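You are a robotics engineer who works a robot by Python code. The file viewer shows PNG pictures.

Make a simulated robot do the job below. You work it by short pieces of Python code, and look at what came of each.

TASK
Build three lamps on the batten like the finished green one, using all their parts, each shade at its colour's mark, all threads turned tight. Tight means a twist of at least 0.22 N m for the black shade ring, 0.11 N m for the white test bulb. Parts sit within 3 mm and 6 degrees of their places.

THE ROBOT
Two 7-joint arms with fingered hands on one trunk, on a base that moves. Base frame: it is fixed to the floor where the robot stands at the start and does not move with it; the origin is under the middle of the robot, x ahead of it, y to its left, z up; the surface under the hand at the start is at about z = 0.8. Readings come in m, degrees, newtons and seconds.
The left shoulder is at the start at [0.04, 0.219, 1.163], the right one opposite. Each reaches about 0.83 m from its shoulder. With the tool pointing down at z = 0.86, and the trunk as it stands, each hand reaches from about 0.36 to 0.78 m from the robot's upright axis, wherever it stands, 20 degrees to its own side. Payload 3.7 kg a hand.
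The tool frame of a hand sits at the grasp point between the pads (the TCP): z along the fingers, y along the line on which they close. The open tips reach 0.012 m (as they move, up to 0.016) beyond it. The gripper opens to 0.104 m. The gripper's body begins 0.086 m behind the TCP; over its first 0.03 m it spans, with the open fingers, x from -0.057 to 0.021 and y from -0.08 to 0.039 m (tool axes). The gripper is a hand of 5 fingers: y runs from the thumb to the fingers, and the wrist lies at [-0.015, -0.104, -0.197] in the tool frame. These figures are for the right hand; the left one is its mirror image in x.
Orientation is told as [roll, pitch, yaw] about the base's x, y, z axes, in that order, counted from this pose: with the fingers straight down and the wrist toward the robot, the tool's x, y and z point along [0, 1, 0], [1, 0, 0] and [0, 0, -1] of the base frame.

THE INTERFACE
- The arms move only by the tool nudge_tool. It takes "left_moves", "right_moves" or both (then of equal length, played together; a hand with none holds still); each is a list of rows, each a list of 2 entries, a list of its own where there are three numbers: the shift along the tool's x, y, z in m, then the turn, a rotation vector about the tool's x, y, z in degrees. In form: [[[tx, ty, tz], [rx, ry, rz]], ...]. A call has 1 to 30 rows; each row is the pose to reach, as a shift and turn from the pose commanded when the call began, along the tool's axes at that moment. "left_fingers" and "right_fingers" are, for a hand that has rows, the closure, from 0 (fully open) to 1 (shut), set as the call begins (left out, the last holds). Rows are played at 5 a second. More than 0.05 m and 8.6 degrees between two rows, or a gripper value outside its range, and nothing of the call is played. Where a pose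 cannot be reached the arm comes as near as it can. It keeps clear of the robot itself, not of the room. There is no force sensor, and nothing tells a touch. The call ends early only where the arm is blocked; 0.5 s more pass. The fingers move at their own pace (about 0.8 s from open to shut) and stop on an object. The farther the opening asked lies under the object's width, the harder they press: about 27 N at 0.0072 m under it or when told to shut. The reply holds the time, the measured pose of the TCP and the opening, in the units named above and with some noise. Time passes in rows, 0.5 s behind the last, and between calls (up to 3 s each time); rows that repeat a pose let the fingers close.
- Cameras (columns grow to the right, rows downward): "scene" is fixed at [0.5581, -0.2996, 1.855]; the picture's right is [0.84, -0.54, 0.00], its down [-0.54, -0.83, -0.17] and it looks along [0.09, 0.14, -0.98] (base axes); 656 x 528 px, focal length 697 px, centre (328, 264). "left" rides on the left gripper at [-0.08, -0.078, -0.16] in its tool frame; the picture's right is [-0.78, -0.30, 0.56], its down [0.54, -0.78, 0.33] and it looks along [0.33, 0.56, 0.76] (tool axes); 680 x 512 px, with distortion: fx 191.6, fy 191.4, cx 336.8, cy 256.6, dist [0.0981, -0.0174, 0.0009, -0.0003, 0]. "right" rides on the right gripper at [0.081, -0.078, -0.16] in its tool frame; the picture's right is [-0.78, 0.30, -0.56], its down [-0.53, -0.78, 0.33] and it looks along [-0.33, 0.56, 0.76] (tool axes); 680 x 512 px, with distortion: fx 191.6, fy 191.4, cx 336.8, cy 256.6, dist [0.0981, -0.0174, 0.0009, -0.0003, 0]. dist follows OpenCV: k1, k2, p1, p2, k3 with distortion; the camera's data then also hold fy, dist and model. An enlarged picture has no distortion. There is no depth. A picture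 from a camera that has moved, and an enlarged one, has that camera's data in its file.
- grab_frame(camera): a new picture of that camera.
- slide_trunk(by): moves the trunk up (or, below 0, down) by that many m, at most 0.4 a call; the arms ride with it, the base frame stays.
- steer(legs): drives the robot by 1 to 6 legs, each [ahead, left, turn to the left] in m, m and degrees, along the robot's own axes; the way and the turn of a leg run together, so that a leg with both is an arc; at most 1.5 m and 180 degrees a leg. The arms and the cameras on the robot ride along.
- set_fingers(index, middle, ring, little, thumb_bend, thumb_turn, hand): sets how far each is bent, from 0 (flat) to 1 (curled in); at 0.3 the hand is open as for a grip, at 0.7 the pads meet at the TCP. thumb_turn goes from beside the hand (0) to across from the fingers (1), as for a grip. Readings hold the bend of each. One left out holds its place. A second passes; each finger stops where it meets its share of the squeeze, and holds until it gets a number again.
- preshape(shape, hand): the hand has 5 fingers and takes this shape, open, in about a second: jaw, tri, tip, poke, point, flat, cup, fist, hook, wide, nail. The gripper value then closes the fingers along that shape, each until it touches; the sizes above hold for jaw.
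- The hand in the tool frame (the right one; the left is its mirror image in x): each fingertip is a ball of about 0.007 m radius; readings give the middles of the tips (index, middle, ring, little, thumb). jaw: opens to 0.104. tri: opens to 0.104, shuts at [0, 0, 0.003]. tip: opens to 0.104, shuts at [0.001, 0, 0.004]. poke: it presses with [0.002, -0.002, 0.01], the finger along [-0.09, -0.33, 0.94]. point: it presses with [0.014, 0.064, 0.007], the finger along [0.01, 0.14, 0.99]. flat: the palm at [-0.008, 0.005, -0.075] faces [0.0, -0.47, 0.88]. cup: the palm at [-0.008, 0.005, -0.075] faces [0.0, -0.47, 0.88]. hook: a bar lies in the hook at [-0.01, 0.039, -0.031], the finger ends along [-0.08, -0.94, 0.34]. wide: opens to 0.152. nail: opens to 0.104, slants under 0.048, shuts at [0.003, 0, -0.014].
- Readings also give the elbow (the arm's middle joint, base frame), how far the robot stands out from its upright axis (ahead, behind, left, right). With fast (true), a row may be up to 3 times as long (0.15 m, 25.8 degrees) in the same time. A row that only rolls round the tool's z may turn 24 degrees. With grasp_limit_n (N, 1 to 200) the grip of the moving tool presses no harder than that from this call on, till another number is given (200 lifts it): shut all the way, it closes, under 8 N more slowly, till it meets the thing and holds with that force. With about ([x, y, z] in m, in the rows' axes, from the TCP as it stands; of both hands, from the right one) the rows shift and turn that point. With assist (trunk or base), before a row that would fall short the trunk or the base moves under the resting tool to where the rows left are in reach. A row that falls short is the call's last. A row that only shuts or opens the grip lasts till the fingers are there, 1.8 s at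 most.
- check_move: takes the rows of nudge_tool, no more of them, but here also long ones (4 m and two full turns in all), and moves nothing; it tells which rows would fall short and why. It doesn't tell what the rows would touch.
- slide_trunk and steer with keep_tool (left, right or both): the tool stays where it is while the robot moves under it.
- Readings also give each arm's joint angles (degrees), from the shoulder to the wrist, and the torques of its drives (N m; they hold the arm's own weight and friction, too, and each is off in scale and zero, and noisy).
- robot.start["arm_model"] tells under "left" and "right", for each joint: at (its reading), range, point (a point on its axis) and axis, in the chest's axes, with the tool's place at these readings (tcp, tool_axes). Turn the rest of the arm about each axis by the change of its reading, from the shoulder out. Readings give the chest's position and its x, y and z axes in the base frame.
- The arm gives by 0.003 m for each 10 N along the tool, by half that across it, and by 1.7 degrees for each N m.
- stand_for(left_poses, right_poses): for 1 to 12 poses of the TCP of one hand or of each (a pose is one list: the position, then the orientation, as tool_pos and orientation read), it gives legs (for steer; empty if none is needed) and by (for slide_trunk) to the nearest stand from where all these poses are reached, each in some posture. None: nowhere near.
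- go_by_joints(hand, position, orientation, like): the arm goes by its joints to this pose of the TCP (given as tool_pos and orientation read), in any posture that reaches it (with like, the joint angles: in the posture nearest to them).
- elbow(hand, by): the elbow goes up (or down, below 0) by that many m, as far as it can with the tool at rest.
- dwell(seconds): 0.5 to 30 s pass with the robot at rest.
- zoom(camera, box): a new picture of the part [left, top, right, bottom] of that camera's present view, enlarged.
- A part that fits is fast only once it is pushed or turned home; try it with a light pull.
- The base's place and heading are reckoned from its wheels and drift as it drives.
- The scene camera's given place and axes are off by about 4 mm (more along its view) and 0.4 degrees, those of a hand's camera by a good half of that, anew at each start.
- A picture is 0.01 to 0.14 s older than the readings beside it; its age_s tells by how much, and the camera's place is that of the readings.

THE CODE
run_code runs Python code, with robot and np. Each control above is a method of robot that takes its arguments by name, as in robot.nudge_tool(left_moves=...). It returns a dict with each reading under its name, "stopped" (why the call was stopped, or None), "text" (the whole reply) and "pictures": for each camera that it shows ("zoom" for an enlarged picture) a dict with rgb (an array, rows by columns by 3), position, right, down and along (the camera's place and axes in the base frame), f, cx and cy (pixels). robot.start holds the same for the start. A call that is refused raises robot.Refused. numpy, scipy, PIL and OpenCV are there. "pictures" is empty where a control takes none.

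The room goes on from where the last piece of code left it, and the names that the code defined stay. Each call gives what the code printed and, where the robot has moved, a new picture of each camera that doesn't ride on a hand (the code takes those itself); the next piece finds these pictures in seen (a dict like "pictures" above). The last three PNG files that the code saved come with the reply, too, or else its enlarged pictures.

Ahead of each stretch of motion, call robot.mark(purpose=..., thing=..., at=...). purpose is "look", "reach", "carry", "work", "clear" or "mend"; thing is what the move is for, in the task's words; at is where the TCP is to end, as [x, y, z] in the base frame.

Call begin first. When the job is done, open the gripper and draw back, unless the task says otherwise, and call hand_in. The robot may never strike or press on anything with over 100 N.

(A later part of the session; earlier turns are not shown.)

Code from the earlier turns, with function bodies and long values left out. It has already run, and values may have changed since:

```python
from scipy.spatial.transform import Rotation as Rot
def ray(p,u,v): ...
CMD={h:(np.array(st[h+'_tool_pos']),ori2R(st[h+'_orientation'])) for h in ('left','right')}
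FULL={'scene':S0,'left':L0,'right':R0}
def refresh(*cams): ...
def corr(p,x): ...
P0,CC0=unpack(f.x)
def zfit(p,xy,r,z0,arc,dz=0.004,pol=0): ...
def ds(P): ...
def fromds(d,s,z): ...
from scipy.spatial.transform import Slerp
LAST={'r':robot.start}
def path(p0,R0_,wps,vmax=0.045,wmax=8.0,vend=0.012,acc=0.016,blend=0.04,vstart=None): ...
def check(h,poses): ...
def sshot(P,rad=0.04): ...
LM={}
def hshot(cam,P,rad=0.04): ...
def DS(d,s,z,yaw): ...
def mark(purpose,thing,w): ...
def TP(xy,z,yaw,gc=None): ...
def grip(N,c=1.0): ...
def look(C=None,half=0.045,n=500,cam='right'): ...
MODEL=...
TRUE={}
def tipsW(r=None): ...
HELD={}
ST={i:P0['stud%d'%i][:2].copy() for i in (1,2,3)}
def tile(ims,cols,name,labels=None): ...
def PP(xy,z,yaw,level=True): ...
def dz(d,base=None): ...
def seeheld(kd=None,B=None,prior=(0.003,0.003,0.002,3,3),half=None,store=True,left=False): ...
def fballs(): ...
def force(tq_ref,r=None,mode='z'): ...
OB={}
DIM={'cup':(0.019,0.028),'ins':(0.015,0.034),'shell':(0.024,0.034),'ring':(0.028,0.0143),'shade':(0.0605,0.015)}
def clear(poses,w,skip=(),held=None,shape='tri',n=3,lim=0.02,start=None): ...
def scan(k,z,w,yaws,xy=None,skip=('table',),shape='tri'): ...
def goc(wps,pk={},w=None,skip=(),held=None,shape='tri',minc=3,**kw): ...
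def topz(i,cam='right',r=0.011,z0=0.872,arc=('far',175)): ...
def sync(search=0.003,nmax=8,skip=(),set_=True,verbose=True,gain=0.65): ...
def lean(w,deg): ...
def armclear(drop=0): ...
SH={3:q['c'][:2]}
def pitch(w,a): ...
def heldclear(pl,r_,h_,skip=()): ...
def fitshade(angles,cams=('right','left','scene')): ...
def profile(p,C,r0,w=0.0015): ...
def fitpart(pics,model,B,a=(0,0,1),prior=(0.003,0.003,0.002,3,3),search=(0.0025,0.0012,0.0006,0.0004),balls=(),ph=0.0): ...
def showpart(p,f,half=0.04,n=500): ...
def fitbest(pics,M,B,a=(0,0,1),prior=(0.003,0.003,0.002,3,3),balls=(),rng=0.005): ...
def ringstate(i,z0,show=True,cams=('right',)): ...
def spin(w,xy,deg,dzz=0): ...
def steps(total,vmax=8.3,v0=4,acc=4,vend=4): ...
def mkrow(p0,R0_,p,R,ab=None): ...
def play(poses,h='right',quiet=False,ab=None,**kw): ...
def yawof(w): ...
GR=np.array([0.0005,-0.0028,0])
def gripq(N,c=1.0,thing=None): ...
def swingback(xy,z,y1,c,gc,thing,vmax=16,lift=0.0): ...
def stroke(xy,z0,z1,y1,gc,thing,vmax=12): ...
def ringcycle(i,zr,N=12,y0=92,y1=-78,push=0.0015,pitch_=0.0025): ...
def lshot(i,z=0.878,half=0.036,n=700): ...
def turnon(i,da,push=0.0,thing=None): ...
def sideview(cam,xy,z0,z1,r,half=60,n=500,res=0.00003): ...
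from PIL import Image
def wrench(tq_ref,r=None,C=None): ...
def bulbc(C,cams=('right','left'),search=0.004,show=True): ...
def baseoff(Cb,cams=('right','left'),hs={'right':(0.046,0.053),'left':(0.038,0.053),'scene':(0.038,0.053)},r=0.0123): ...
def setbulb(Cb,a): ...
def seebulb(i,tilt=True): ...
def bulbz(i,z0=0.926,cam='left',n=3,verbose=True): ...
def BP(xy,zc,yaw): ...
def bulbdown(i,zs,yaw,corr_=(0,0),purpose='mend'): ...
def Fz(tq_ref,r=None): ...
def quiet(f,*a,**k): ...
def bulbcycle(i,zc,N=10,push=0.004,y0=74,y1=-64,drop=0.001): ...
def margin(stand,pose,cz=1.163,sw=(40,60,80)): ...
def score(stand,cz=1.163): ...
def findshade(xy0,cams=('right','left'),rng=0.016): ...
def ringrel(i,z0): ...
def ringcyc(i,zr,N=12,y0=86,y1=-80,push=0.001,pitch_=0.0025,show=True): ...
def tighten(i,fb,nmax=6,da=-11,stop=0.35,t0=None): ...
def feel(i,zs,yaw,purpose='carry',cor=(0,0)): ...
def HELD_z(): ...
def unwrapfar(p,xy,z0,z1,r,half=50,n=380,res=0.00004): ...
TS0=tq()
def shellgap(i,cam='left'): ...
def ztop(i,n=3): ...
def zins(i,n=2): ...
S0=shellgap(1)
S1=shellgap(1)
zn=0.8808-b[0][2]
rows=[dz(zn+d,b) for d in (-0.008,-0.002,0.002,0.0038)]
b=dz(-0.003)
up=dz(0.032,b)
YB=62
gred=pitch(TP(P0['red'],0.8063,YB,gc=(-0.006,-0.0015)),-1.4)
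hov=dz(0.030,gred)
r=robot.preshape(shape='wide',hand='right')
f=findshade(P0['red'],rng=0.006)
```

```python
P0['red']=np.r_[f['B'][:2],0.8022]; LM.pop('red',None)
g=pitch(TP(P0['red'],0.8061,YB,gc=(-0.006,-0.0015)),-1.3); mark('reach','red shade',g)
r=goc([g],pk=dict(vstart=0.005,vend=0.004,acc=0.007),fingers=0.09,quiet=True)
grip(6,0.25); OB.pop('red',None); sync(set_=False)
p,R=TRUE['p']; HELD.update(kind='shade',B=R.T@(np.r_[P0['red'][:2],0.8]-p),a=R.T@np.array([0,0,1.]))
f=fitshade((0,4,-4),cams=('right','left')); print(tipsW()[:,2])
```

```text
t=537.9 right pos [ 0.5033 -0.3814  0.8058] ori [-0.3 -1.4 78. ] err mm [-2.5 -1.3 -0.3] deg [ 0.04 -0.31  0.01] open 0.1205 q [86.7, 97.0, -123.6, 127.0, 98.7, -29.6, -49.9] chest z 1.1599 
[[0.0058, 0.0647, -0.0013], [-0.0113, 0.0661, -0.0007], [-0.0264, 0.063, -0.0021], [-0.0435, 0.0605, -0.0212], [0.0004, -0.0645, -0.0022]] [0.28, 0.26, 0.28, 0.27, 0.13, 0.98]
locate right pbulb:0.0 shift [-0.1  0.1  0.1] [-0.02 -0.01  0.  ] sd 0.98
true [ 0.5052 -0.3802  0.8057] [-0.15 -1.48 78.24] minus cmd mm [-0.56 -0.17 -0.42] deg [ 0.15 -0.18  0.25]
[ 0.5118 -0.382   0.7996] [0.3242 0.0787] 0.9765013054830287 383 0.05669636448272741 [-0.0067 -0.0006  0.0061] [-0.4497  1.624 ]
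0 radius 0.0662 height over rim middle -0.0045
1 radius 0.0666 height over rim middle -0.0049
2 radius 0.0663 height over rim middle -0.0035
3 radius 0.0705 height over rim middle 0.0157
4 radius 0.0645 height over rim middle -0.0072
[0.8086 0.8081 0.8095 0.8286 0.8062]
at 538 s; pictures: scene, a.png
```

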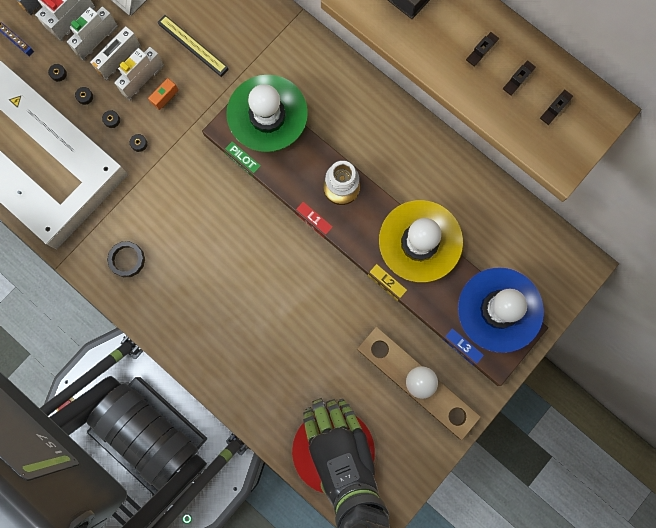

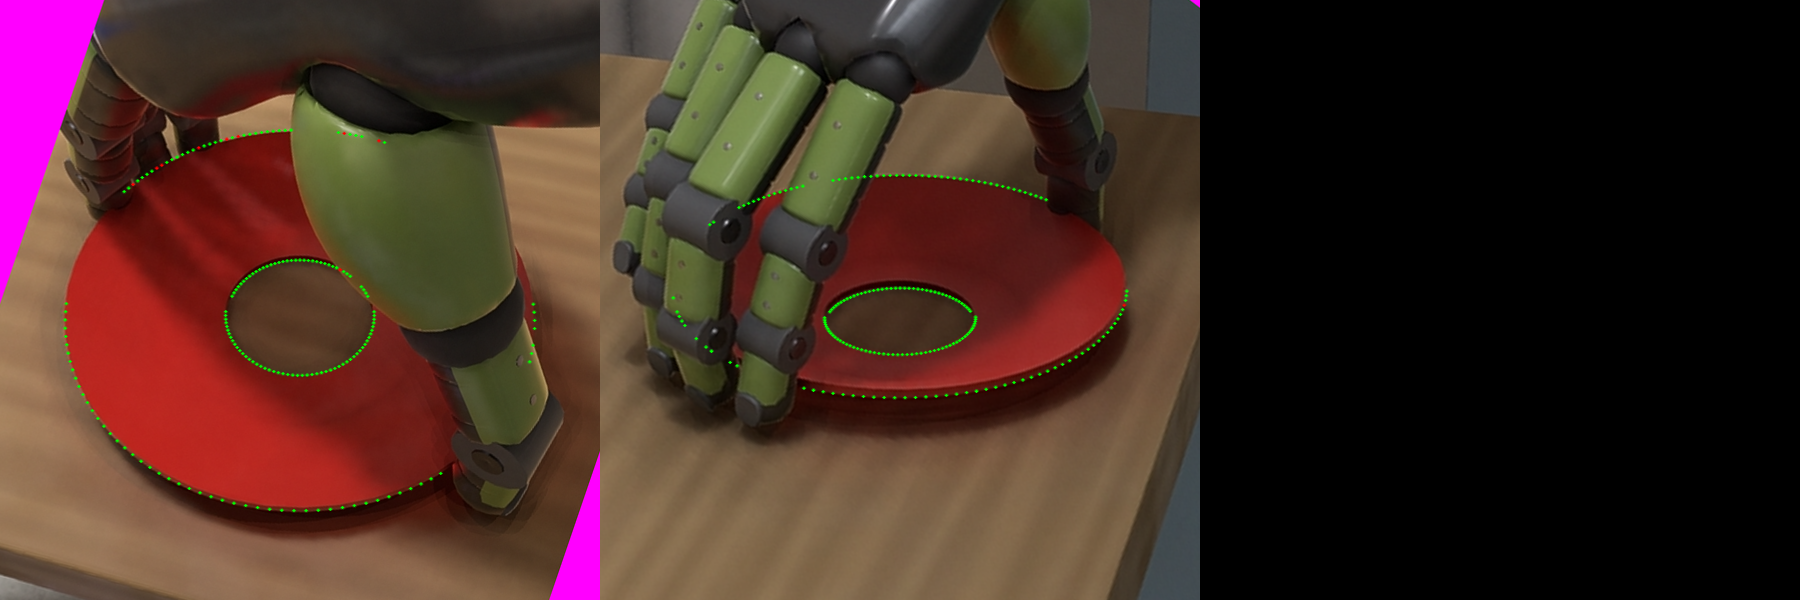

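```python
HELD.update(B=R.T@(f['B']-p),a=R.T@f['a'])
b=CMD['right']; rows=[dz(d,b) for d in (0.002,0.005,0.010,0.016)]; mark('carry','red shade',rows[-1]); r=play(rows,quiet=True); print(r['right_opening'])
sync(); f=quiet(fitshade,(0,),cams=('right','left')); print(f['B'],f['tilt'],f['inl'],f['n'])
assert r['right_opening']>0.113 and f['inl']*f['n']>300 and f['B'][2]>0.811 and abs(f['tilt']).max()<4
p,R=TRUE['p']; HELD.update(B=R.T@(f['B']-p),a=R.T@f['a'])
Y3=5; hov=PP(SH[1],0.903,Y3)
wps=[PP(fromds(0.42,-0.45,0)[:2],0.852,56),PP(fromds(0.51,-0.325,0)[:2],0.898,36),PP(fromds(0.61,-0.262,0)[:2],0.907,16),hov]
pl=path(*CMD['right'],wps,vmax=0.036,acc=0.009,vstart=0.006,vend=0.005,blend=0.05)
hc=heldclear(pl,0.0605,0.015); cl=clear(pl,0.125,shape='jaw',skip=('table',)); c_=check('right',pl); print(len(pl),c_,hc,cl)
assert 'every row' in c_ and min(list(hc.values())+list(cl.values()))>5
mark('carry','red shade',hov); r=play(pl); sync(); f=fitshade((0,8,-8),cams=('right','left')); print('off',(f['B'][:2]-SH[1])*1000)
```

```text
0.1158
locate right pbulb:0.0 shift [0.  0.4 0.3] [-0.06 -0.01  0.02] sd 1.01
true [ 0.5053 -0.3818  0.8229] [-0.22 -1.43 78.23] minus cmd mm [-0.49 -1.75  0.82] deg [ 0.08 -0.24  0.24]
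[ 0.5126 -0.3828  0.8156] [-0.0134 -1.2678] 0.9475138121546961 362
17 every row is in reach {'table': 17, 'L1': 9} {'L1': 8}
t=543.7 right pos [ 0.7353 -0.0531  0.9103] ori [-0.4 -0.3 20.5] err mm [ 1.7 -1.  -0. ] deg [ 0.1  -0.08 -0.49] open 0.1145 q [89.6, 23.2, -99.0, 88.4, 54.2, -65.7, 71.6] chest z 1.1592 
locate right pbulb:0.1 labP:0.1 lab1:0.3 lab2:0.2 shift [-0.4  1.7 -0. ] [-0.05 -0.03  0.01] sd 0.41
true [ 0.735  -0.0532  0.9089] [-0.35 -0.15 20.65] minus cmd mm [ 1.39 -1.13 -1.45] deg [ 0.09  0.08 -0.34]
[ 0.7427 -0.0574  0.9036] [0.1806 8.669 ] 0.9155555555555556 225 0.08234239034794585 [-0.0066  0.0058  0.0053] [7.6047 3.3235]
0 radius 0.0580 height over rim middle -0.0033
1 radius 0.0584 height over rim middle -0.0066
2 radius 0.0622 height over rim middle -0.0052
3 radius 0.0683 height over rim middle 0.0130
4 radius 0.0705 height over rim middle -0.0106
off [6.1975 1.4181]
at 544 s; pictures: scene, a.png
```

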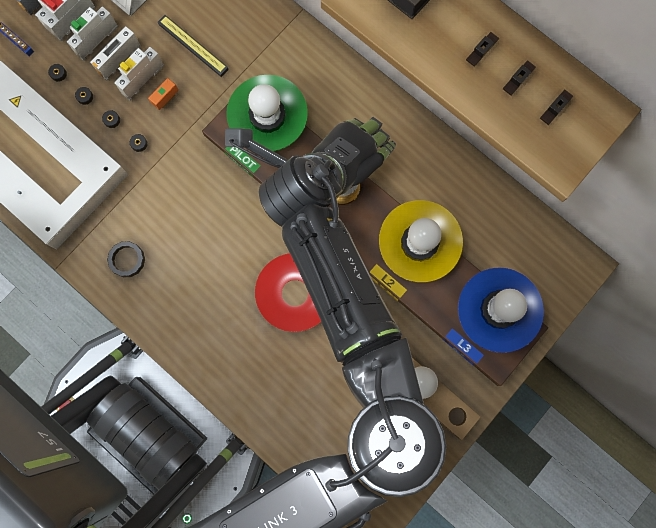

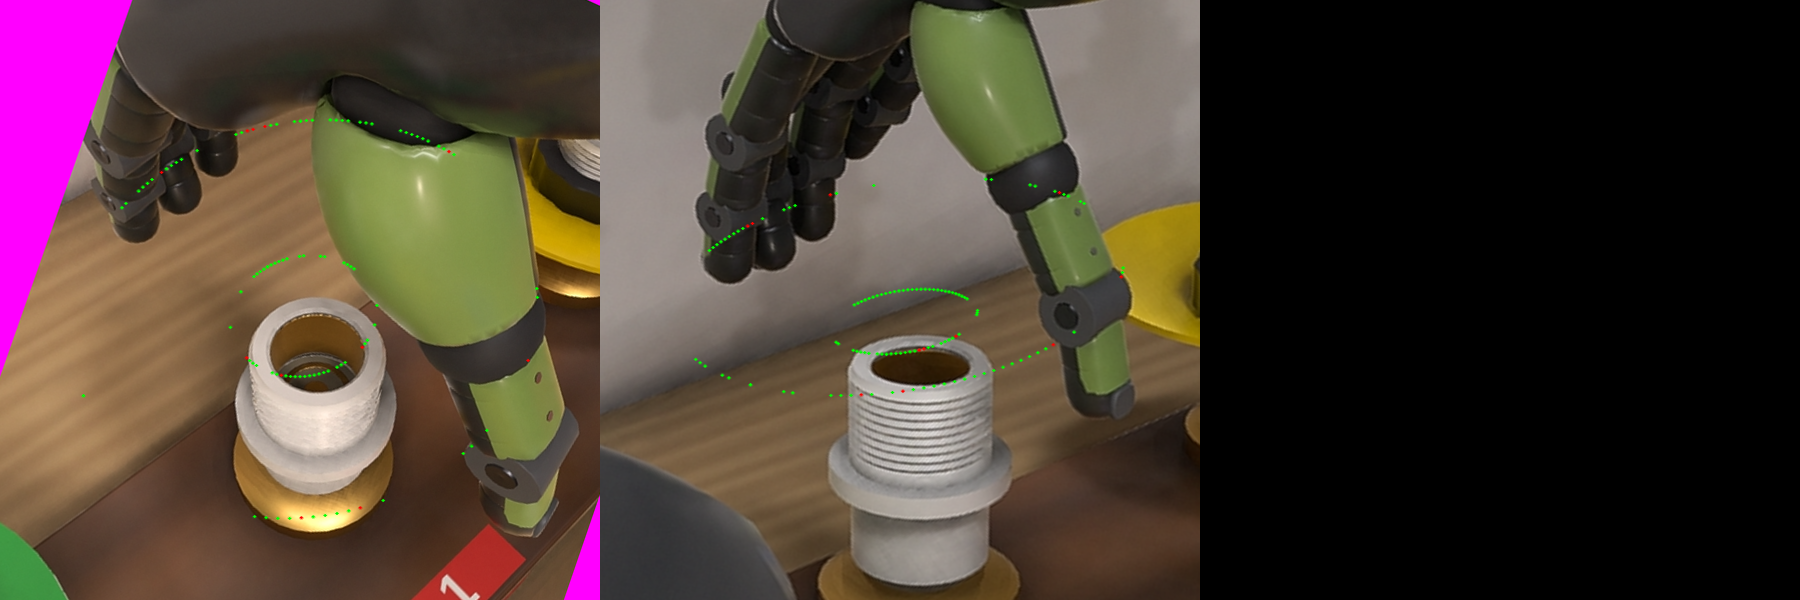

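```python
refresh('scene'); ps=corr(FULL['scene'],CC0['scene']); o,d=ray(ps,294,293); Pg=o+d*(0.802-o[2])/d[2]; print(Pg,ds(Pg))
zs=[sshot(Pg,0.085),hshot('left',Pg,0.09)]
f=fitbest(zs,MODEL['shade'],np.r_[Pg[:2],0.8],prior=(0.01,0.01,0.001,2,2),rng=0.01); print(f['B'],ds(f['B']),f['tilt'],f['inl'],f['n'])
tile([showpart(z,f,0.08,600) for z in zs],2,'a.png')
P0['red']=np.r_[f['B'][:2],0.8022]; OB['red']=[('c',f['B'][:2].copy(),0.0605,0.8,0.815)]
scan('red',0.8063,0.138,[0,10,20,35],shape='jaw')
```

```text
[ 0.5874 -0.1543  0.802 ] [ 0.5222 -0.3101  0.802 ]
[ 0.5886 -0.1555  0.8001] [ 0.523  -0.3116  0.8001] [ 0.1293 -0.0784] 0.9407582938388626 422
red 0 margin [21, 21, 21] q4 122 {'batten': -2}
red 10 margin [21, 21, 21] q4 122 {'batten': -4}
red 20 margin [21, 21, 21] q4 122 {'batten': -4}
red 35 margin [24, 24, 24] q4 119 {'batten': 0}
at 544 s; pictures: a.png
```

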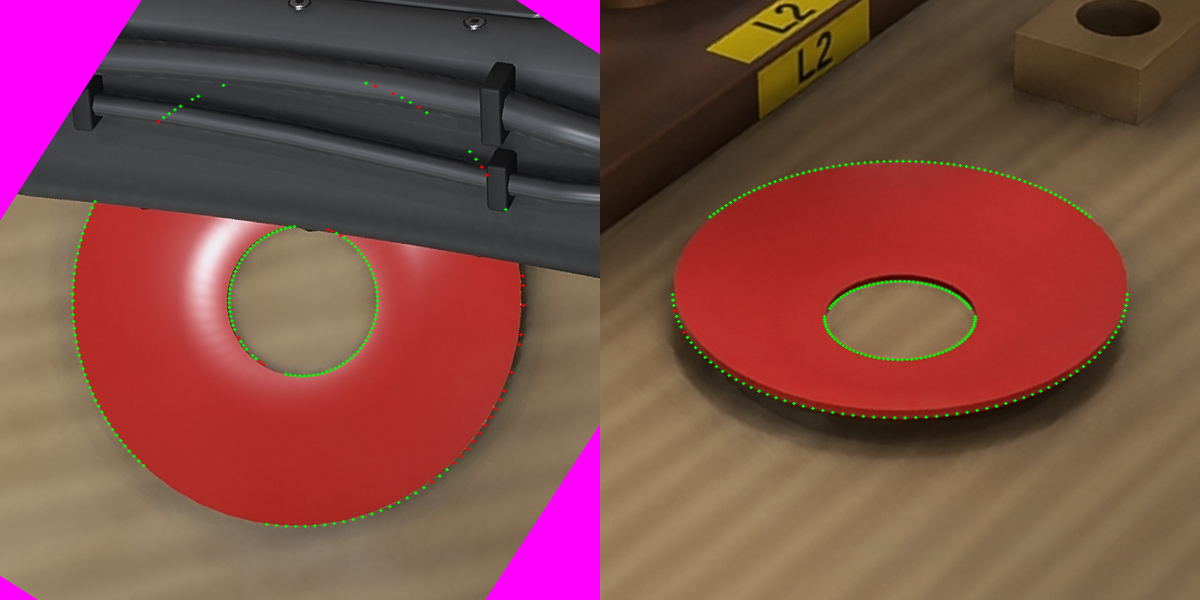

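```python
YB=48; g=pitch(TP(P0['red'],0.8063,YB,gc=(-0.005,-0.0015)),-1.7); hov=dz(0.024,g)
print(clear([g],0.138,skip=('table','red'),shape='jaw'))
mark('mend','red shade',hov)
goc([DS(0.60,-0.285,0.925,25),dz(0.075,g),hov],pk=dict(vstart=0.012,vend=0.008,blend=0.03),fingers=0.09,quiet=True); sync()
f=findshade(P0['red'],rng=0.004); P0['red']=np.r_[f['B'][:2],0.8022]
```

```text
{'batten': 8}
locate right labP:0.2 pbulb:0.2 shift [ 0.5  0.  -0.3] [0.02 0.01 0.07] sd 0.63
true [ 0.5838 -0.1506  0.8303] [-0.09 -1.57 63.91] minus cmd mm [-1.01  1.39 -0.03] deg [-0.15 -0.03 -0.08]
[ 0.5888 -0.1551  0.7999] [0.4517 0.0413] 0.997624703087886 421 moved [0.1637 0.4438]
at 547 s; pictures: scene, a.png
```

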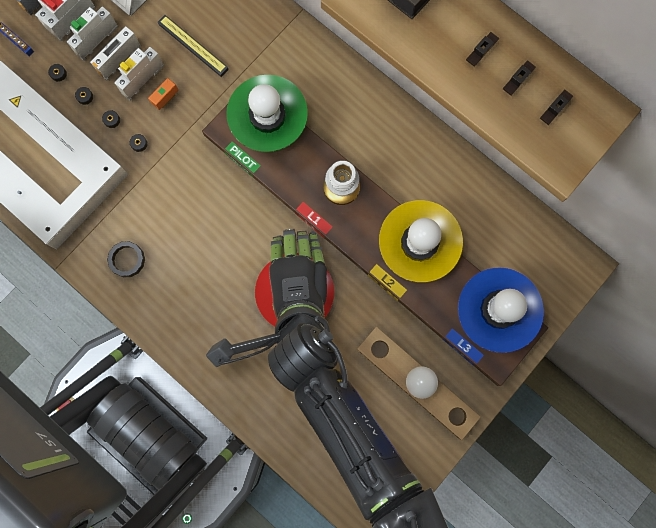

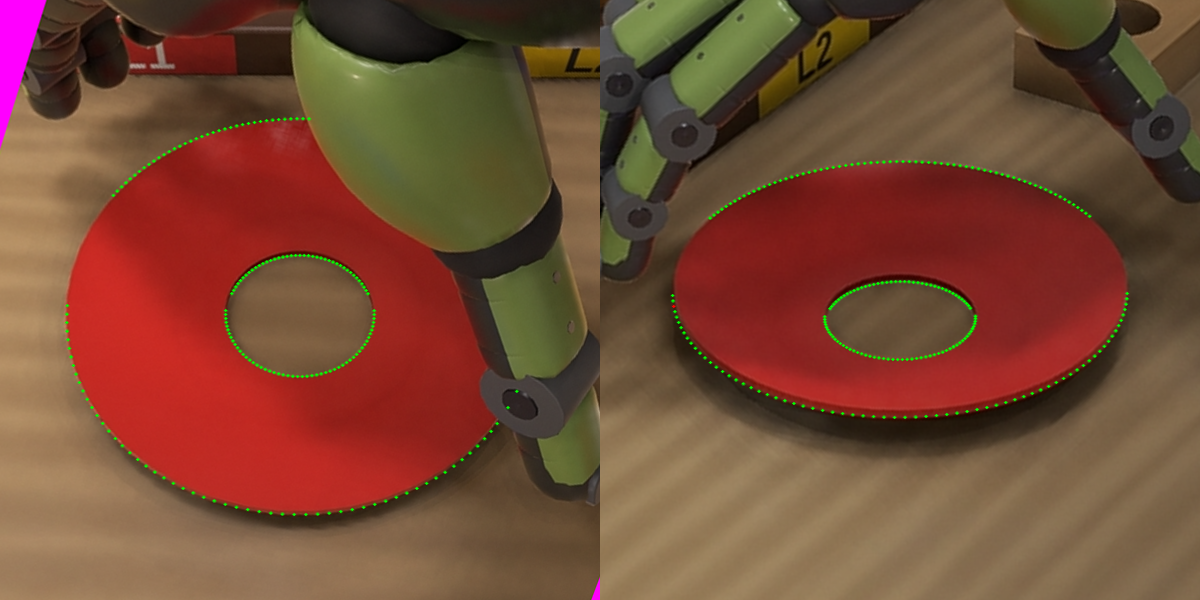

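```python
g=pitch(TP(P0['red'],0.8061,YB,gc=(-0.005,-0.0015)),-1.5); mark('mend','red shade',g)
r=goc([g],pk=dict(vstart=0.006,vend=0.004,acc=0.007),quiet=True)
grip(4,0.26); OB.pop('red',None); sync(set_=False)
p,R=TRUE['p']; HELD.update(kind='shade',B=R.T@(np.r_[P0['red'][:2],0.8]-p),a=R.T@np.array([0,0,1.]))
f=fitshade((0,4,-4),cams=('right','left')); print(tipsW()[:,2])
```

```text
t=548.9 right pos [ 0.5851 -0.1516  0.8081] ori [-0.3 -1.7 63.7] err mm [ 0.2 -0.1  2. ] deg [ 0.05 -0.36 -0.29] open 0.1189 q [76.7, 50.0, -107.0, 118.2, 42.4, -38.0, 41.6] chest z 1.162 
[[0.0061, 0.0624, 0.0008], [-0.0118, 0.0635, 0.0018], [-0.0276, 0.0619, -0.0012], [-0.0413, 0.0575, -0.0204], [0.0004, -0.0685, -0.0031]] [0.29, 0.28, 0.29, 0.29, 0.07, 1.0]
locate right labP:0.3 pbulb:0.2 shift [-0.3 -0.4 -0.1] [ 0.03 -0.06  0.05] sd 0.61
true [ 0.5858 -0.1512  0.8065] [-0.1  -1.64 63.94] minus cmd mm [0.82 0.35 0.42] deg [ 0.08 -0.15 -0.04]
[ 0.5879 -0.1565  0.8   ] [ 0.4181 -0.0426] 0.980246913580247 405 0.05378594913798726 [-0.0043 -0.004   0.0064] [-0.4986  1.784 ]
0 radius 0.0670 height over rim middle -0.0060
1 radius 0.0678 height over rim middle -0.0068
2 radius 0.0697 height over rim middle -0.0037
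3 radius 0.0710 height over rim middle 0.0155
4 radius 0.0649 height over rim middle -0.0061
[0.8075 0.8066 0.8095 0.8286 0.8077]
at 549 s; pictures: scene, a.png
```

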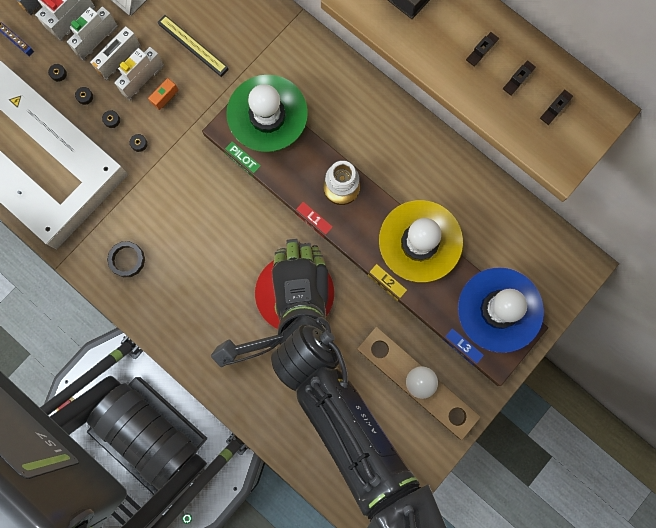

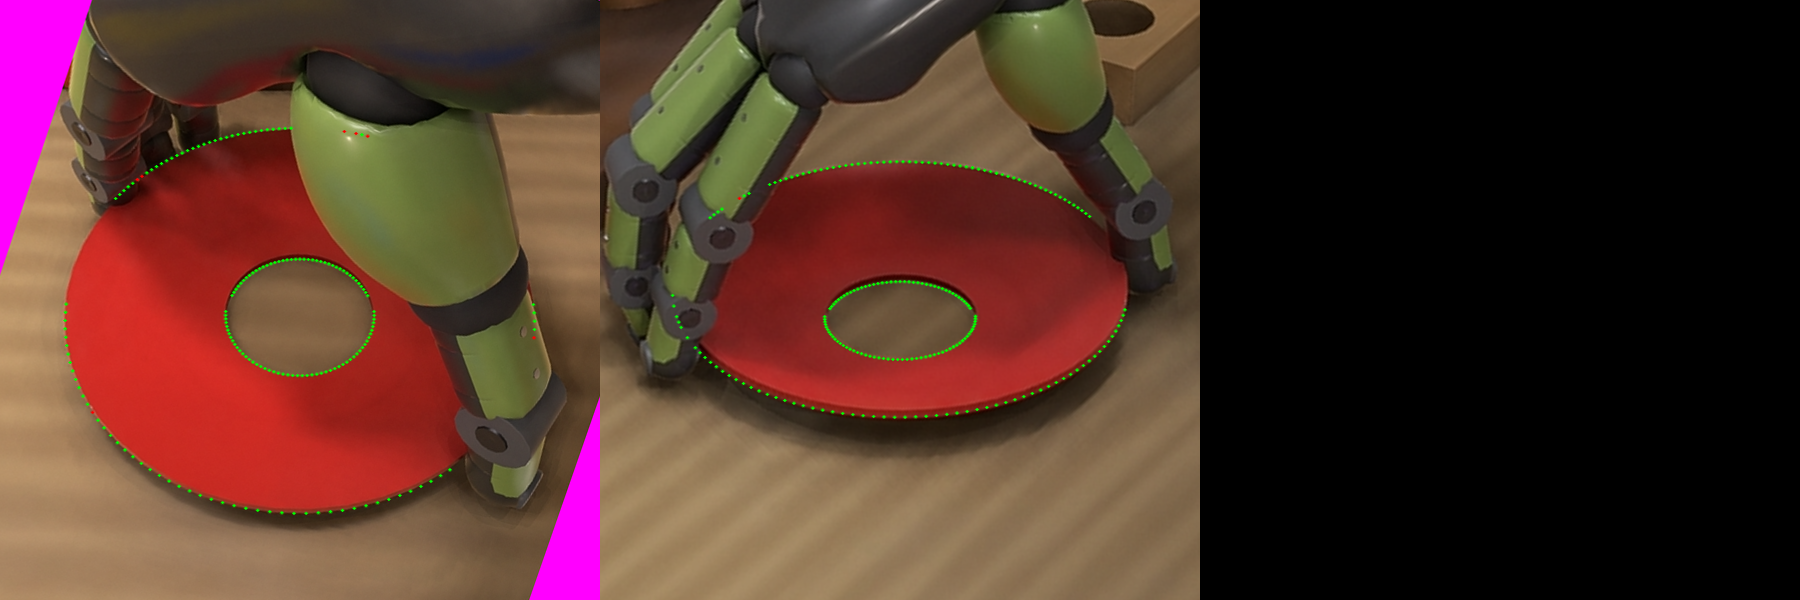

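```python
HELD.update(B=R.T@(f['B']-p),a=R.T@f['a']); Y3=32; b=CMD['right']; hov=PP(SH[1],0.9015,Y3)
wps=[dz(0.045,b),PP(fromds(0.585,-0.292,0)[:2],0.906,41),hov]
pl=path(*b,wps,vmax=0.03,acc=0.008,vstart=0.003,vend=0.005,blend=0.04)
hc=heldclear(pl,0.0605,0.015,skip=('table',)); cl=clear(pl,0.125,shape='jaw',skip=('table',)); c_=check('right',pl); print(len(pl),c_,hc,cl)
assert 'every row' in c_ and min(list(hc.values())+list(cl.values()))>4
mark('carry','red shade',hov); r=play(pl); print(r['right_fingertips']); sync(); f=fitshade((0,8,-8),cams=('right','left')); print('off',(f['B'][:2]-SH[1])*1000)
```

```text
13 every row is in reach {'L1': 8} {'L1': 8, 'batten': 12}
t=552.2 right pos [ 0.7374 -0.0539  0.9085] ori [-0.7 -1.6 47.9] err mm [ 1.5 -0.8  0.5] deg [-0.27 -0.03 -0.1 ] open 0.1117 q [89.5, 28.5, -100.3, 86.5, 67.0, -46.4, 37.3] chest z 1.1627 
[[0.0062, 0.0601, 0.0025], [-0.0112, 0.0602, 0.0039], [-0.0281, 0.0556, 0.0012], [-0.0426, 0.054, -0.0172], [0.0004, -0.0685, -0.0031]]
locate right pbulb:0.3 lab1:0.1 labP:0.3 shift [ 0.7  0.3 -0.2] [-0.01 -0.04  0.01] sd 0.47
true [ 0.7369 -0.0533  0.908 ] [-0.57 -1.58 48.01] minus cmd mm [ 0.99 -0.27 -0.01] deg [-0.2   0.08  0.02]
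[ 0.7377 -0.0616  0.8995] [-5.3233  8.7047] 0.9644670050761421 394 0.05806713785090473 [-0.0061 -0.0058  0.0084] [9.0572 4.4078]
0 radius 0.0660 height over rim middle -0.0008
1 radius 0.0658 height over rim middle -0.0049
2 radius 0.0651 height over rim middle -0.0052
3 radius 0.0706 height over rim middle 0.0105
4 radius 0.0636 height over rim middle -0.0061
off [ 1.2012 -2.763 ]
at 552 s; pictures: scene, a.png
```

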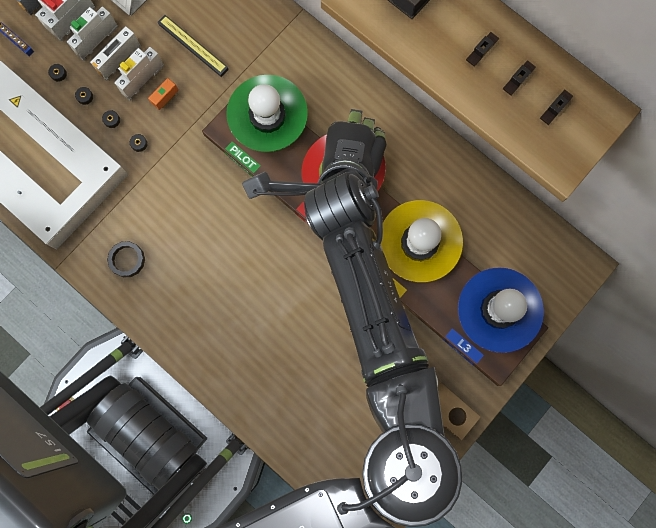

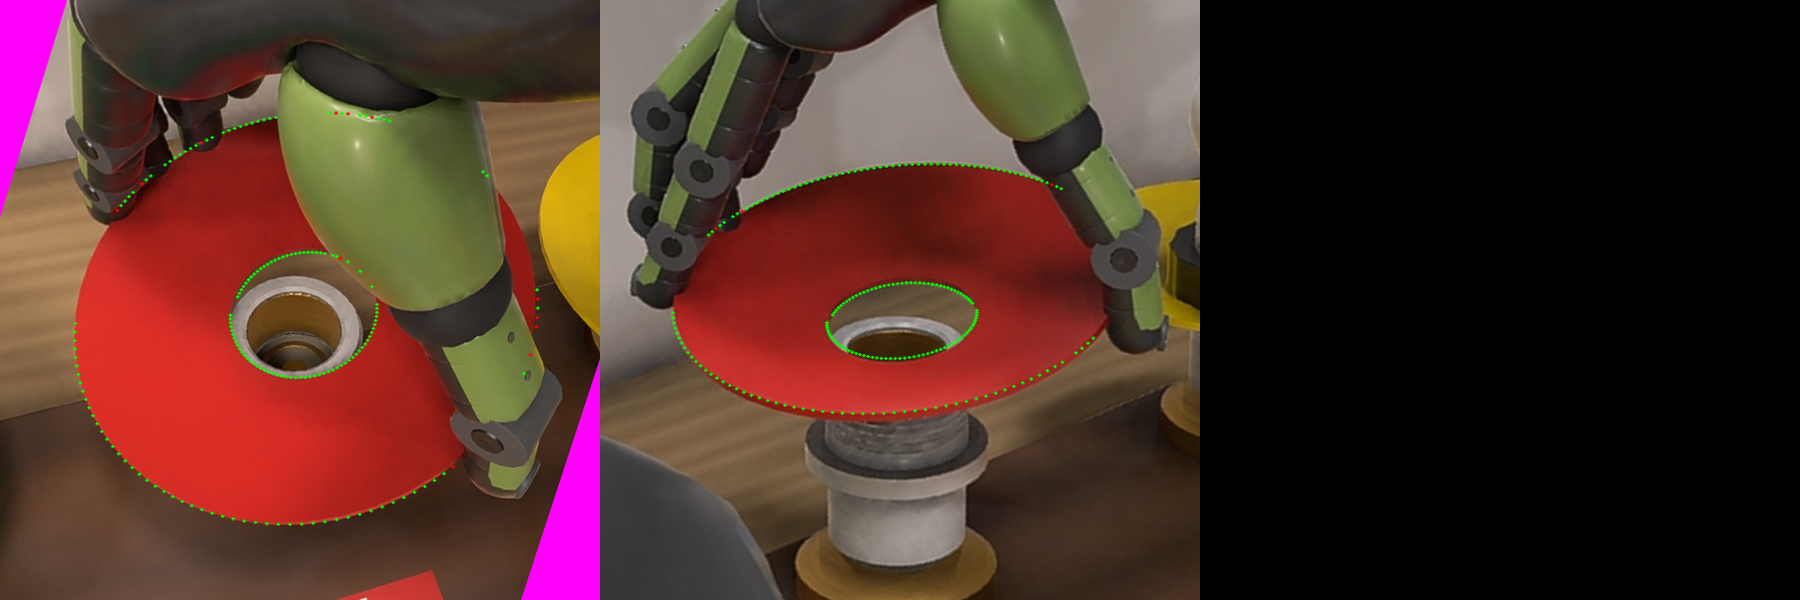

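```python
p,R=TRUE['p']; HELD.update(B=R.T@(f['B']-p),a=R.T@f['a']); b=CMD['right']
w=PP(SH[1],0.8965,Y3); B0=b[0]+b[1]@HELD['B']; B1=w[0]+w[1]@HELD['B']; sl=Slerp([0,1],Rot.from_matrix(np.array([b[1],w[1]])))
rows=[]
for t,tz in ((0.45,0.1),(0.85,0.5),(1,1)):
    Rr=sl(t).as_matrix(); Bt=B0+(B1-B0)*[t,t,tz]; rows.append((Bt-Rr@HELD['B'],Rr))
print(check('right',rows),clear(rows+[dz(-0.031,w)],0.125,shape='jaw',skip=('table','L1')))
mark('carry','red shade',w); r=play(rows); print(r['right_fingertips']); sync(); f=fitshade((9,14),cams=('right','left')); print('off',(f['B'][:2]-SH[1])*1000)
```

```text
every row is in reach {}
t=553.9 right pos [ 0.7362 -0.0513  0.9079] ori [ 9.2 -4.1 47.4] err mm [-0.3  0.6  1.7] deg [-0.15  0.29 -0.23] open 0.1128 q [85.7, 32.0, -96.7, 85.0, 75.4, -39.7, 31.2] chest z 1.1627 
[[0.0062, 0.0601, 0.0025], [-0.0112, 0.0602, 0.0039], [-0.0275, 0.0561, 0.0002], [-0.0417, 0.0533, -0.0171], [0.0004, -0.0685, -0.0031]]
locate right pbulb:0.2 lab1:0.1 labP:0.1 shift [-0.   0.4  0.4] [-0.04 -0.02  0.04] sd 0.5
true [ 0.7362 -0.0523  0.9062] [ 9.32 -4.1  47.56] minus cmd mm [-0.33 -0.33  0.05] deg [-0.07  0.38 -0.06]
[ 0.7374 -0.0596  0.8958] [-3.3595  3.3616] 0.926829268292683 410 0.07389838286446566 [-0.0074 -0.0053  0.009 ] [14.0194  4.3018]
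0 radius 0.0655 height over rim middle 0.0009
1 radius 0.0652 height over rim middle -0.0046
2 radius 0.0647 height over rim middle -0.0053
3 radius 0.0696 height over rim middle 0.0078
4 radius 0.0642 height over rim middle -0.0047
off [ 0.8575 -0.7366]
at 554 s; pictures: scene, a.png
```

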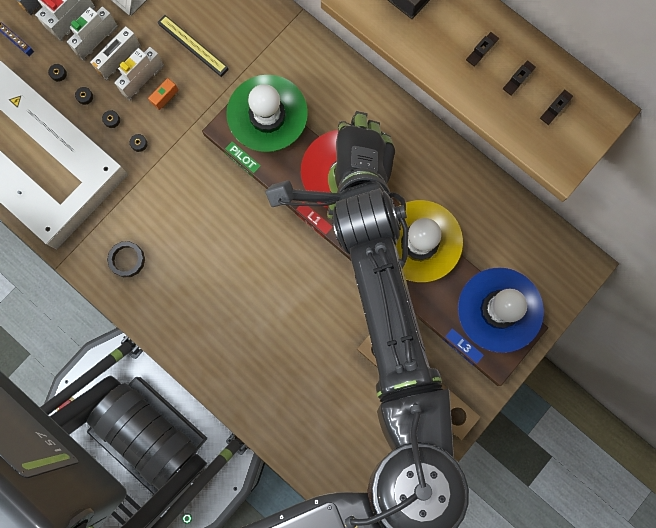

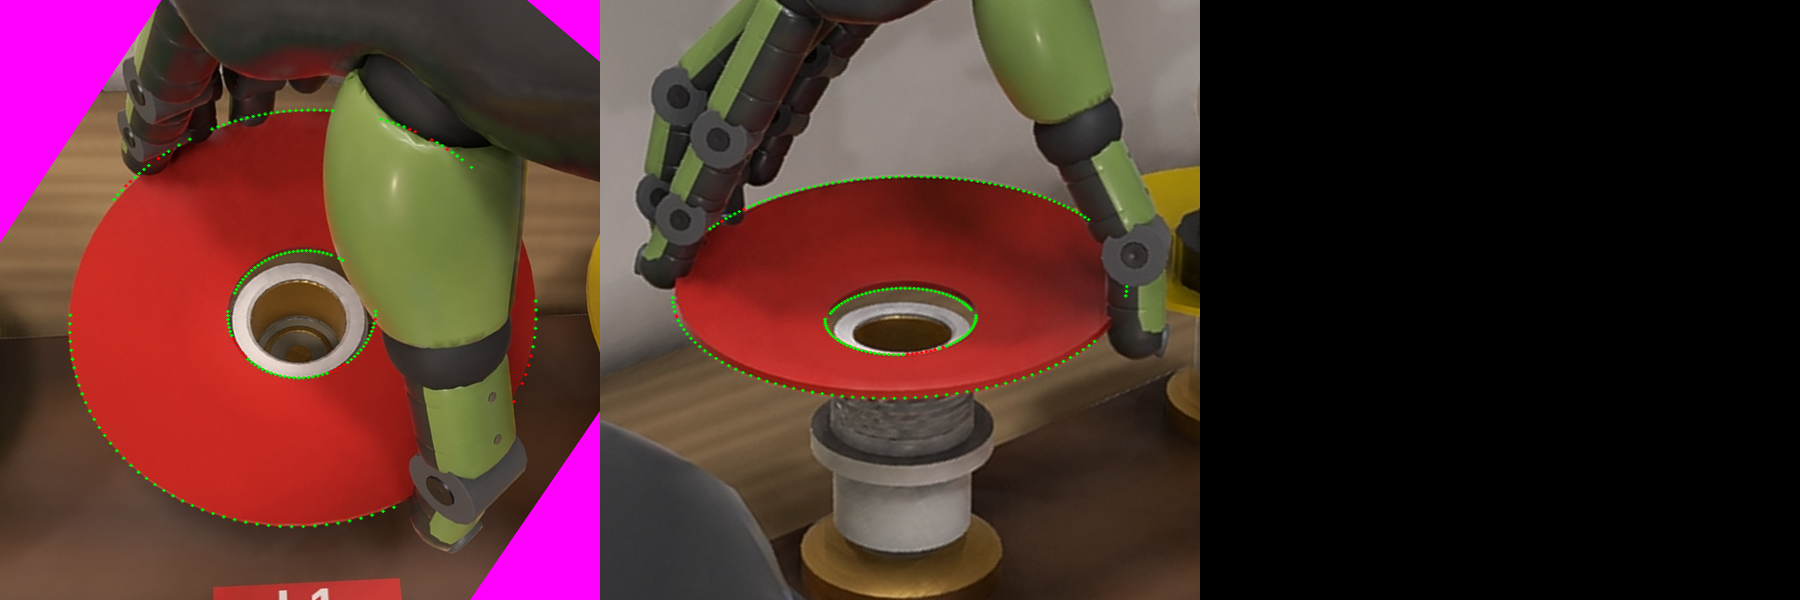

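```python
p,R=TRUE['p']; a_=R.T@f['a']; a_=Rot.from_euler('y',-1.5,degrees=True).apply(a_); print(np.degrees(np.arcsin(a_[:2])))
HELD.update(B=R.T@(f['B']-p)+[-0.0003,0,0.0002],a=a_)
rows=[PP(SH[1],z,Y3) for z in (0.8945,0.891,0.886,0.880,0.874,0.870,0.8675)]
print(check('right',rows),clear(rows,0.125,shape='jaw',skip=('table','L1')))
mark('carry','red shade',rows[-1]); r=play(rows); print(r['right_fingertips']); sync(set_=False); f=fitshade((12,16,20),cams=('right','left')); print('off',(f['B'][:2]-SH[1])*1000)
```

```text
[15.5149  4.3018]
every row is in reach {}
t=555.8 right pos [ 0.7365 -0.0521  0.8793] ori [15.4 -4.3 47.5] err mm [0.6 0.1 0.5] deg [-0.11 -0.12  0.09] open 0.1129 q [81.6, 32.4, -96.0, 80.6, 84.6, -34.7, 22.4] chest z 1.1604 
[[0.006, 0.0593, 0.0026], [-0.0112, 0.0602, 0.0039], [-0.0282, 0.0547, -0.0006], [-0.043, 0.0527, -0.0173], [0.0, -0.0691, -0.0041]]
locate right pbulb:0.2 lab1:0.1 labP:0.3 shift [ 0.   1.  -0.1] [-0.05 -0.07  0.02] sd 0.5
true [ 0.7364 -0.0528  0.8783] [15.48 -4.25 47.65] minus cmd mm [ 0.47 -0.55 -0.56] deg [-0.09 -0.02  0.25]
[ 0.7368 -0.0602  0.8666] [-0.8401  1.8447] 0.926208651399491 393 0.07144243938279127 [-0.0081 -0.0061  0.0094] [17.2821  5.0468]
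0 radius 0.0652 height over rim middle 0.0028
1 radius 0.0658 height over rim middle -0.0035
2 radius 0.0642 height over rim middle -0.0047
3 radius 0.0706 height over rim middle 0.0066
4 radius 0.0642 height over rim middle -0.0039
off [ 0.2532 -1.367 ]
at 556 s; pictures: scene, a.png
```

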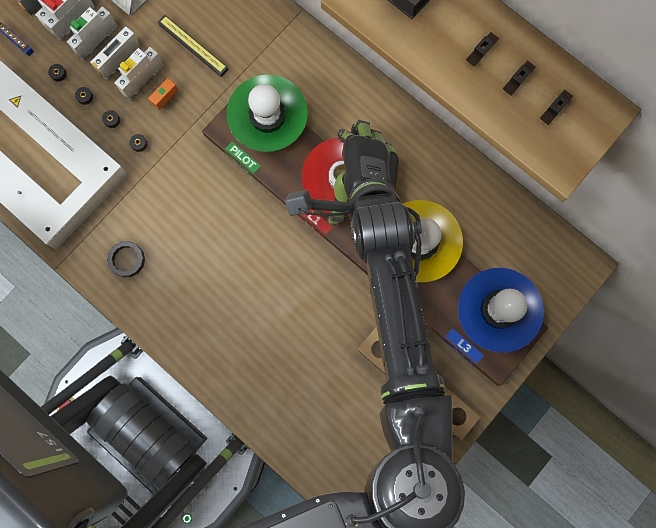

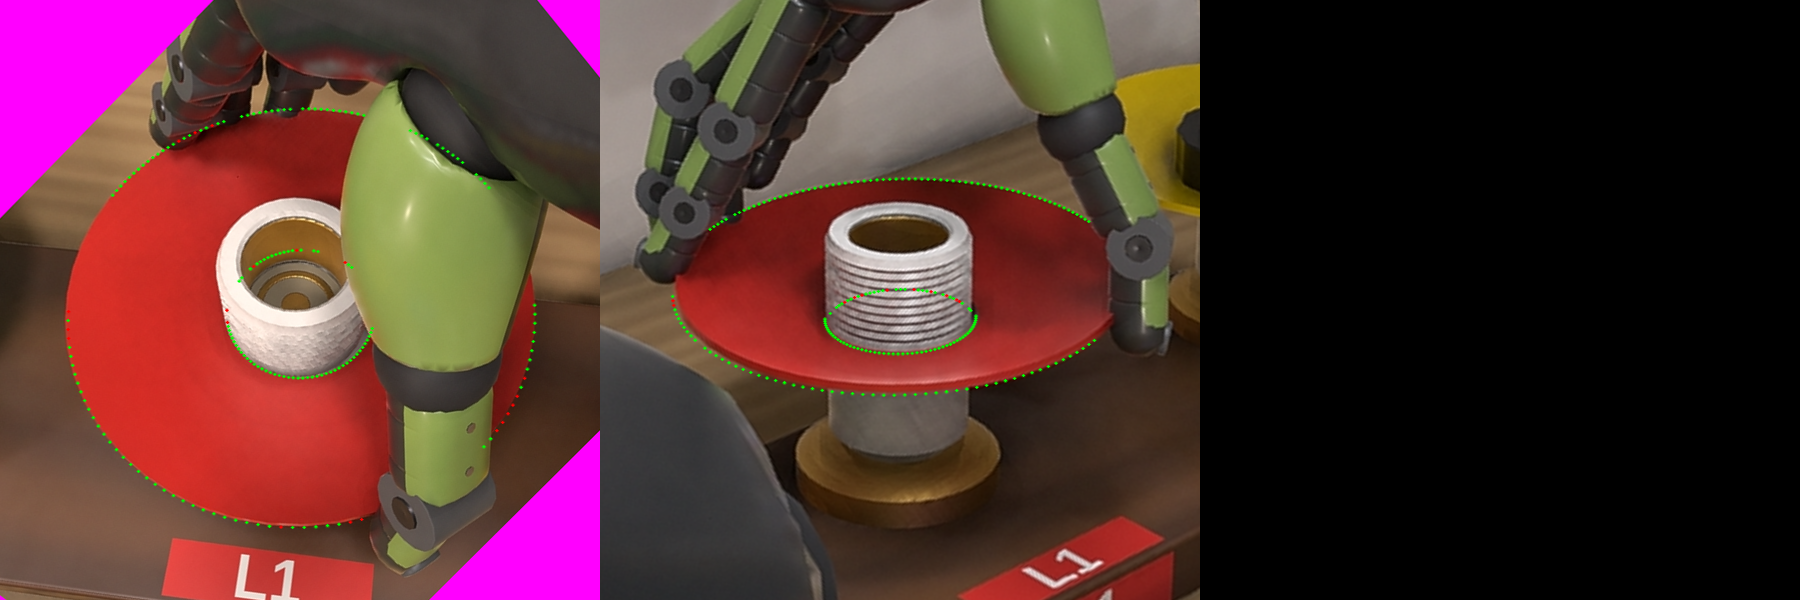

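```python
OB['L1']+= [('c',ST[1].copy(),0.0605,0.876,0.881),('c',ST[1].copy(),0.046,0.868,0.875)]
b=CMD['right']; up=dz(0.045,b); YR=70; hov=TP(P0['ringA'],0.850,YR,gc=GR)
mark('clear','red shade',up); play([b],fingers=0.05,quiet=True,grasp_limit_n=12)
pl=path(*b,[up,DS(0.53,-0.18,0.915,52),hov],vstart=0.008,blend=0.04)
cl=clear(pl,0.142,shape='jaw',skip=('table','L1')); print(len(pl),check('right',pl),cl); assert not cl or min(cl.values())>4
mark('reach','black shade ring',hov); play(pl)
r=robot.preshape(shape='tri',hand='right'); LAST['r']=r
sync()
z=hshot('right',P0['ringA'],0.045); f=fitbest([z],MODEL['ring'],np.r_[P0['ringA'][:2],0.8],prior=(0.003,0.003,0.0003,0.3,0.3),balls=fballs()); print(f['B'],f['inl'],(f['B'][:2]-P0['ringA'][:2])*1000)
refresh('scene'); zs=[sshot(np.r_[SH[1],0.873],0.075),hshot('left',np.r_[SH[1],0.873],0.08)]; fs=fitbest(zs,MODEL['shade'],np.r_[SH[1],0.866]); print('shade',fs['B'],fs['tilt'],fs['inl'],(fs['B'][:2]-SH[1])*1000)
tile([showpart(z,f,0.05,500)]+[showpart(q,fs,0.075,500) for q in zs],3,'a.png')
```

```text
12 every row is in reach {'pilot': 17}
t=560.7 right pos [0.3989 0.0307 0.8505] ori [-0.1  0.1 85.6] err mm [-1.3 -0.5  0.5] deg [-0.11 -0.09 -0.39] open 0.1439 q [80.7, 9.6, -105.0, 118.9, 43.9, -55.2, 54.3] chest z 1.1597 
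locate right  shift [0. 0. 0.] [0. 0. 0.] sd 1.1
true [0.4    0.031  0.8496] [-0.08 -0.01 85.81] minus cmd mm [-0.18 -0.22 -0.45] deg [ 0.   -0.08 -0.17]
[0.4009 0.0288 0.7998] 0.9727626459143969 [1.4188 0.3635]
shade [ 0.7367 -0.0599  0.866 ] [ 0.2922 -0.023 ] 0.9047619047619048 [ 0.1273 -1.0836]
at 562 s; pictures: scene, a.png
```

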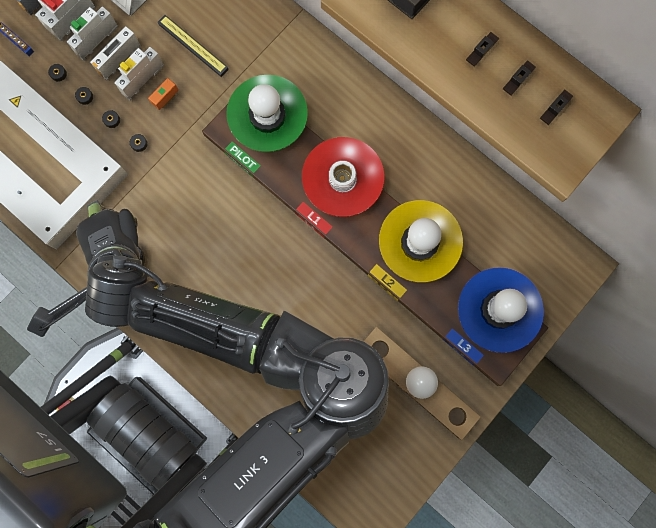

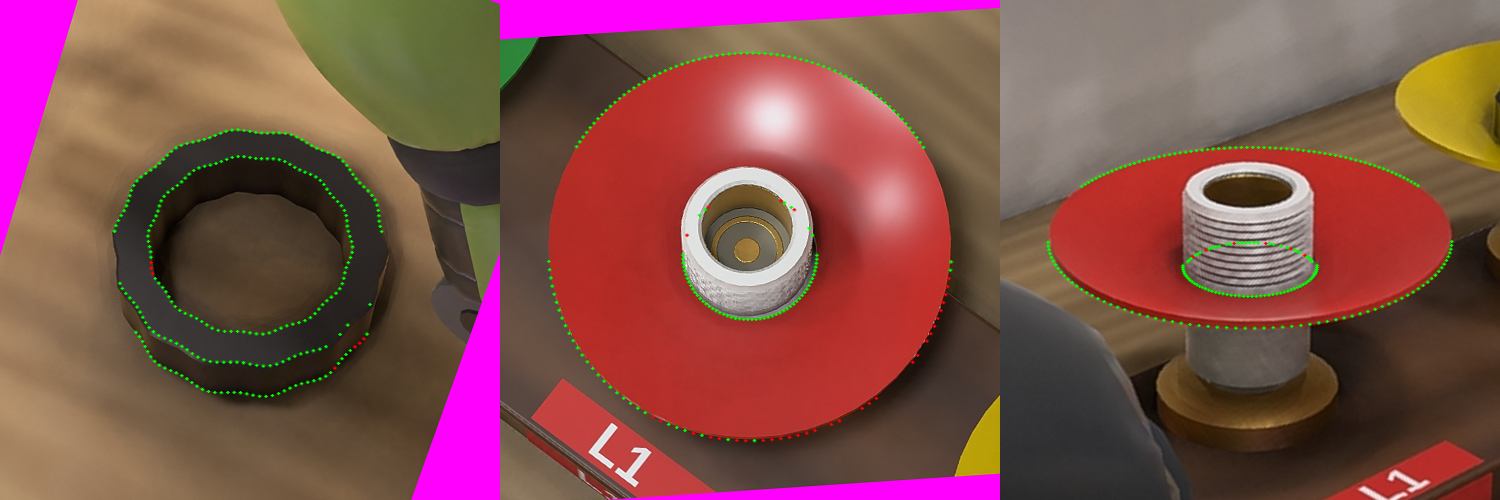

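```python
g=TP(f['B'][:2],0.8142,YR,gc=GR); mark('reach','black shade ring',g)
goc([g],pk=dict(vstart=0.003,vend=0.004,acc=0.005),fingers=0.36,quiet=True)
grip(12); OB.pop('ringA',None); sync(set_=False)
im,f=seeheld('ring',f['B']); assert f['inl']>0.8 and abs(f['tilt']).max()<3
YS=90; b=CMD['right']; hov=PP(SH[1],0.900,YS)
wps=[dz(0.035,b),PP(fromds(0.52,-0.19,0)[:2],0.902,80),PP(fromds(0.62,-0.248,0)[:2],0.905,YS-3),hov]
mark('carry','black shade ring',hov); goc(wps,pk=dict(vstart=0.008,vend=0.006,blend=0.04),w=0.055,held=DIM['ring'],skip=('table',))
sync(); im,f=seeheld(); print('off',(f['B'][:2]-SH[1])*1000); tile([im],1,'a.png')
```

```text
t=565.1 right pos [0.4024 0.0331 0.8151] ori [-0.1  0.1 85.6] err mm [0.8 1.6 0.9] deg [-0.11 -0.09 -0.39] open 0.0448 q [76.2, 9.4, -108.6, 115.1, 38.3, -52.1, 54.2] chest z 1.1635 
[[0.0089, 0.0298, 0.0042], [-0.0084, 0.0294, 0.004], [-0.0248, -0.007, -0.0604], [-0.036, -0.0078, -0.0662], [-0.0006, -0.031, 0.0025]] [0.52, 0.53, 0.98, 0.99, 0.52, 1.0]
locate right  shift [0. 0. 0.] [0. 0. 0.] sd 1.1
true [0.4004 0.0319 0.8147] [-0.04  0.07 85.8 ] minus cmd mm [-1.25  0.4   0.48] deg [-0.07 -0.03 -0.18]
ring B [0.3987 0.0307 0.8005] tilt [0.17 0.02] | in tool mm [ 1.63 -1.33 14.22] axis deg [-0.2  -0.03] | inl 0.98 n 222 med 0.048 sd [0.16 0.16 0.28 0.27 0.31]
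rows 12 clear {'L1': 6, 'shelf': 7}
t=568.2 right pos [ 0.7387 -0.0568  0.9138] ori [ -0.2   0.  106.1] err mm [ 1.   0.3 -0.4] deg [0.03 0.01 0.11] open 0.0441 q [85.4, 18.8, -91.5, 52.2, 121.5, -66.2, -65.2] chest z 1.1642 
locate right lab1:0.4 pbulb:0.1 labP:0.3 shift [-2.2 -0.2 -0.5] [-0.05 -0.07  0.06] sd 0.53
true [ 0.7384 -0.0555  0.9133] [  0.01   0.   106.34] minus cmd mm [ 0.68  1.65 -0.97] deg [-0.03  0.21  0.35]
ring B [ 0.7374 -0.0575  0.8986] tilt [0.94 0.13] | in tool mm [ 1.52 -1.72 14.65] axis deg [-0.92 -0.14] | inl 0.99 n 217 med 0.056 sd [0.12 0.19 0.28 0.29 0.28]
off [0.8538 1.2869]
at 568 s; pictures: scene, a.png
```

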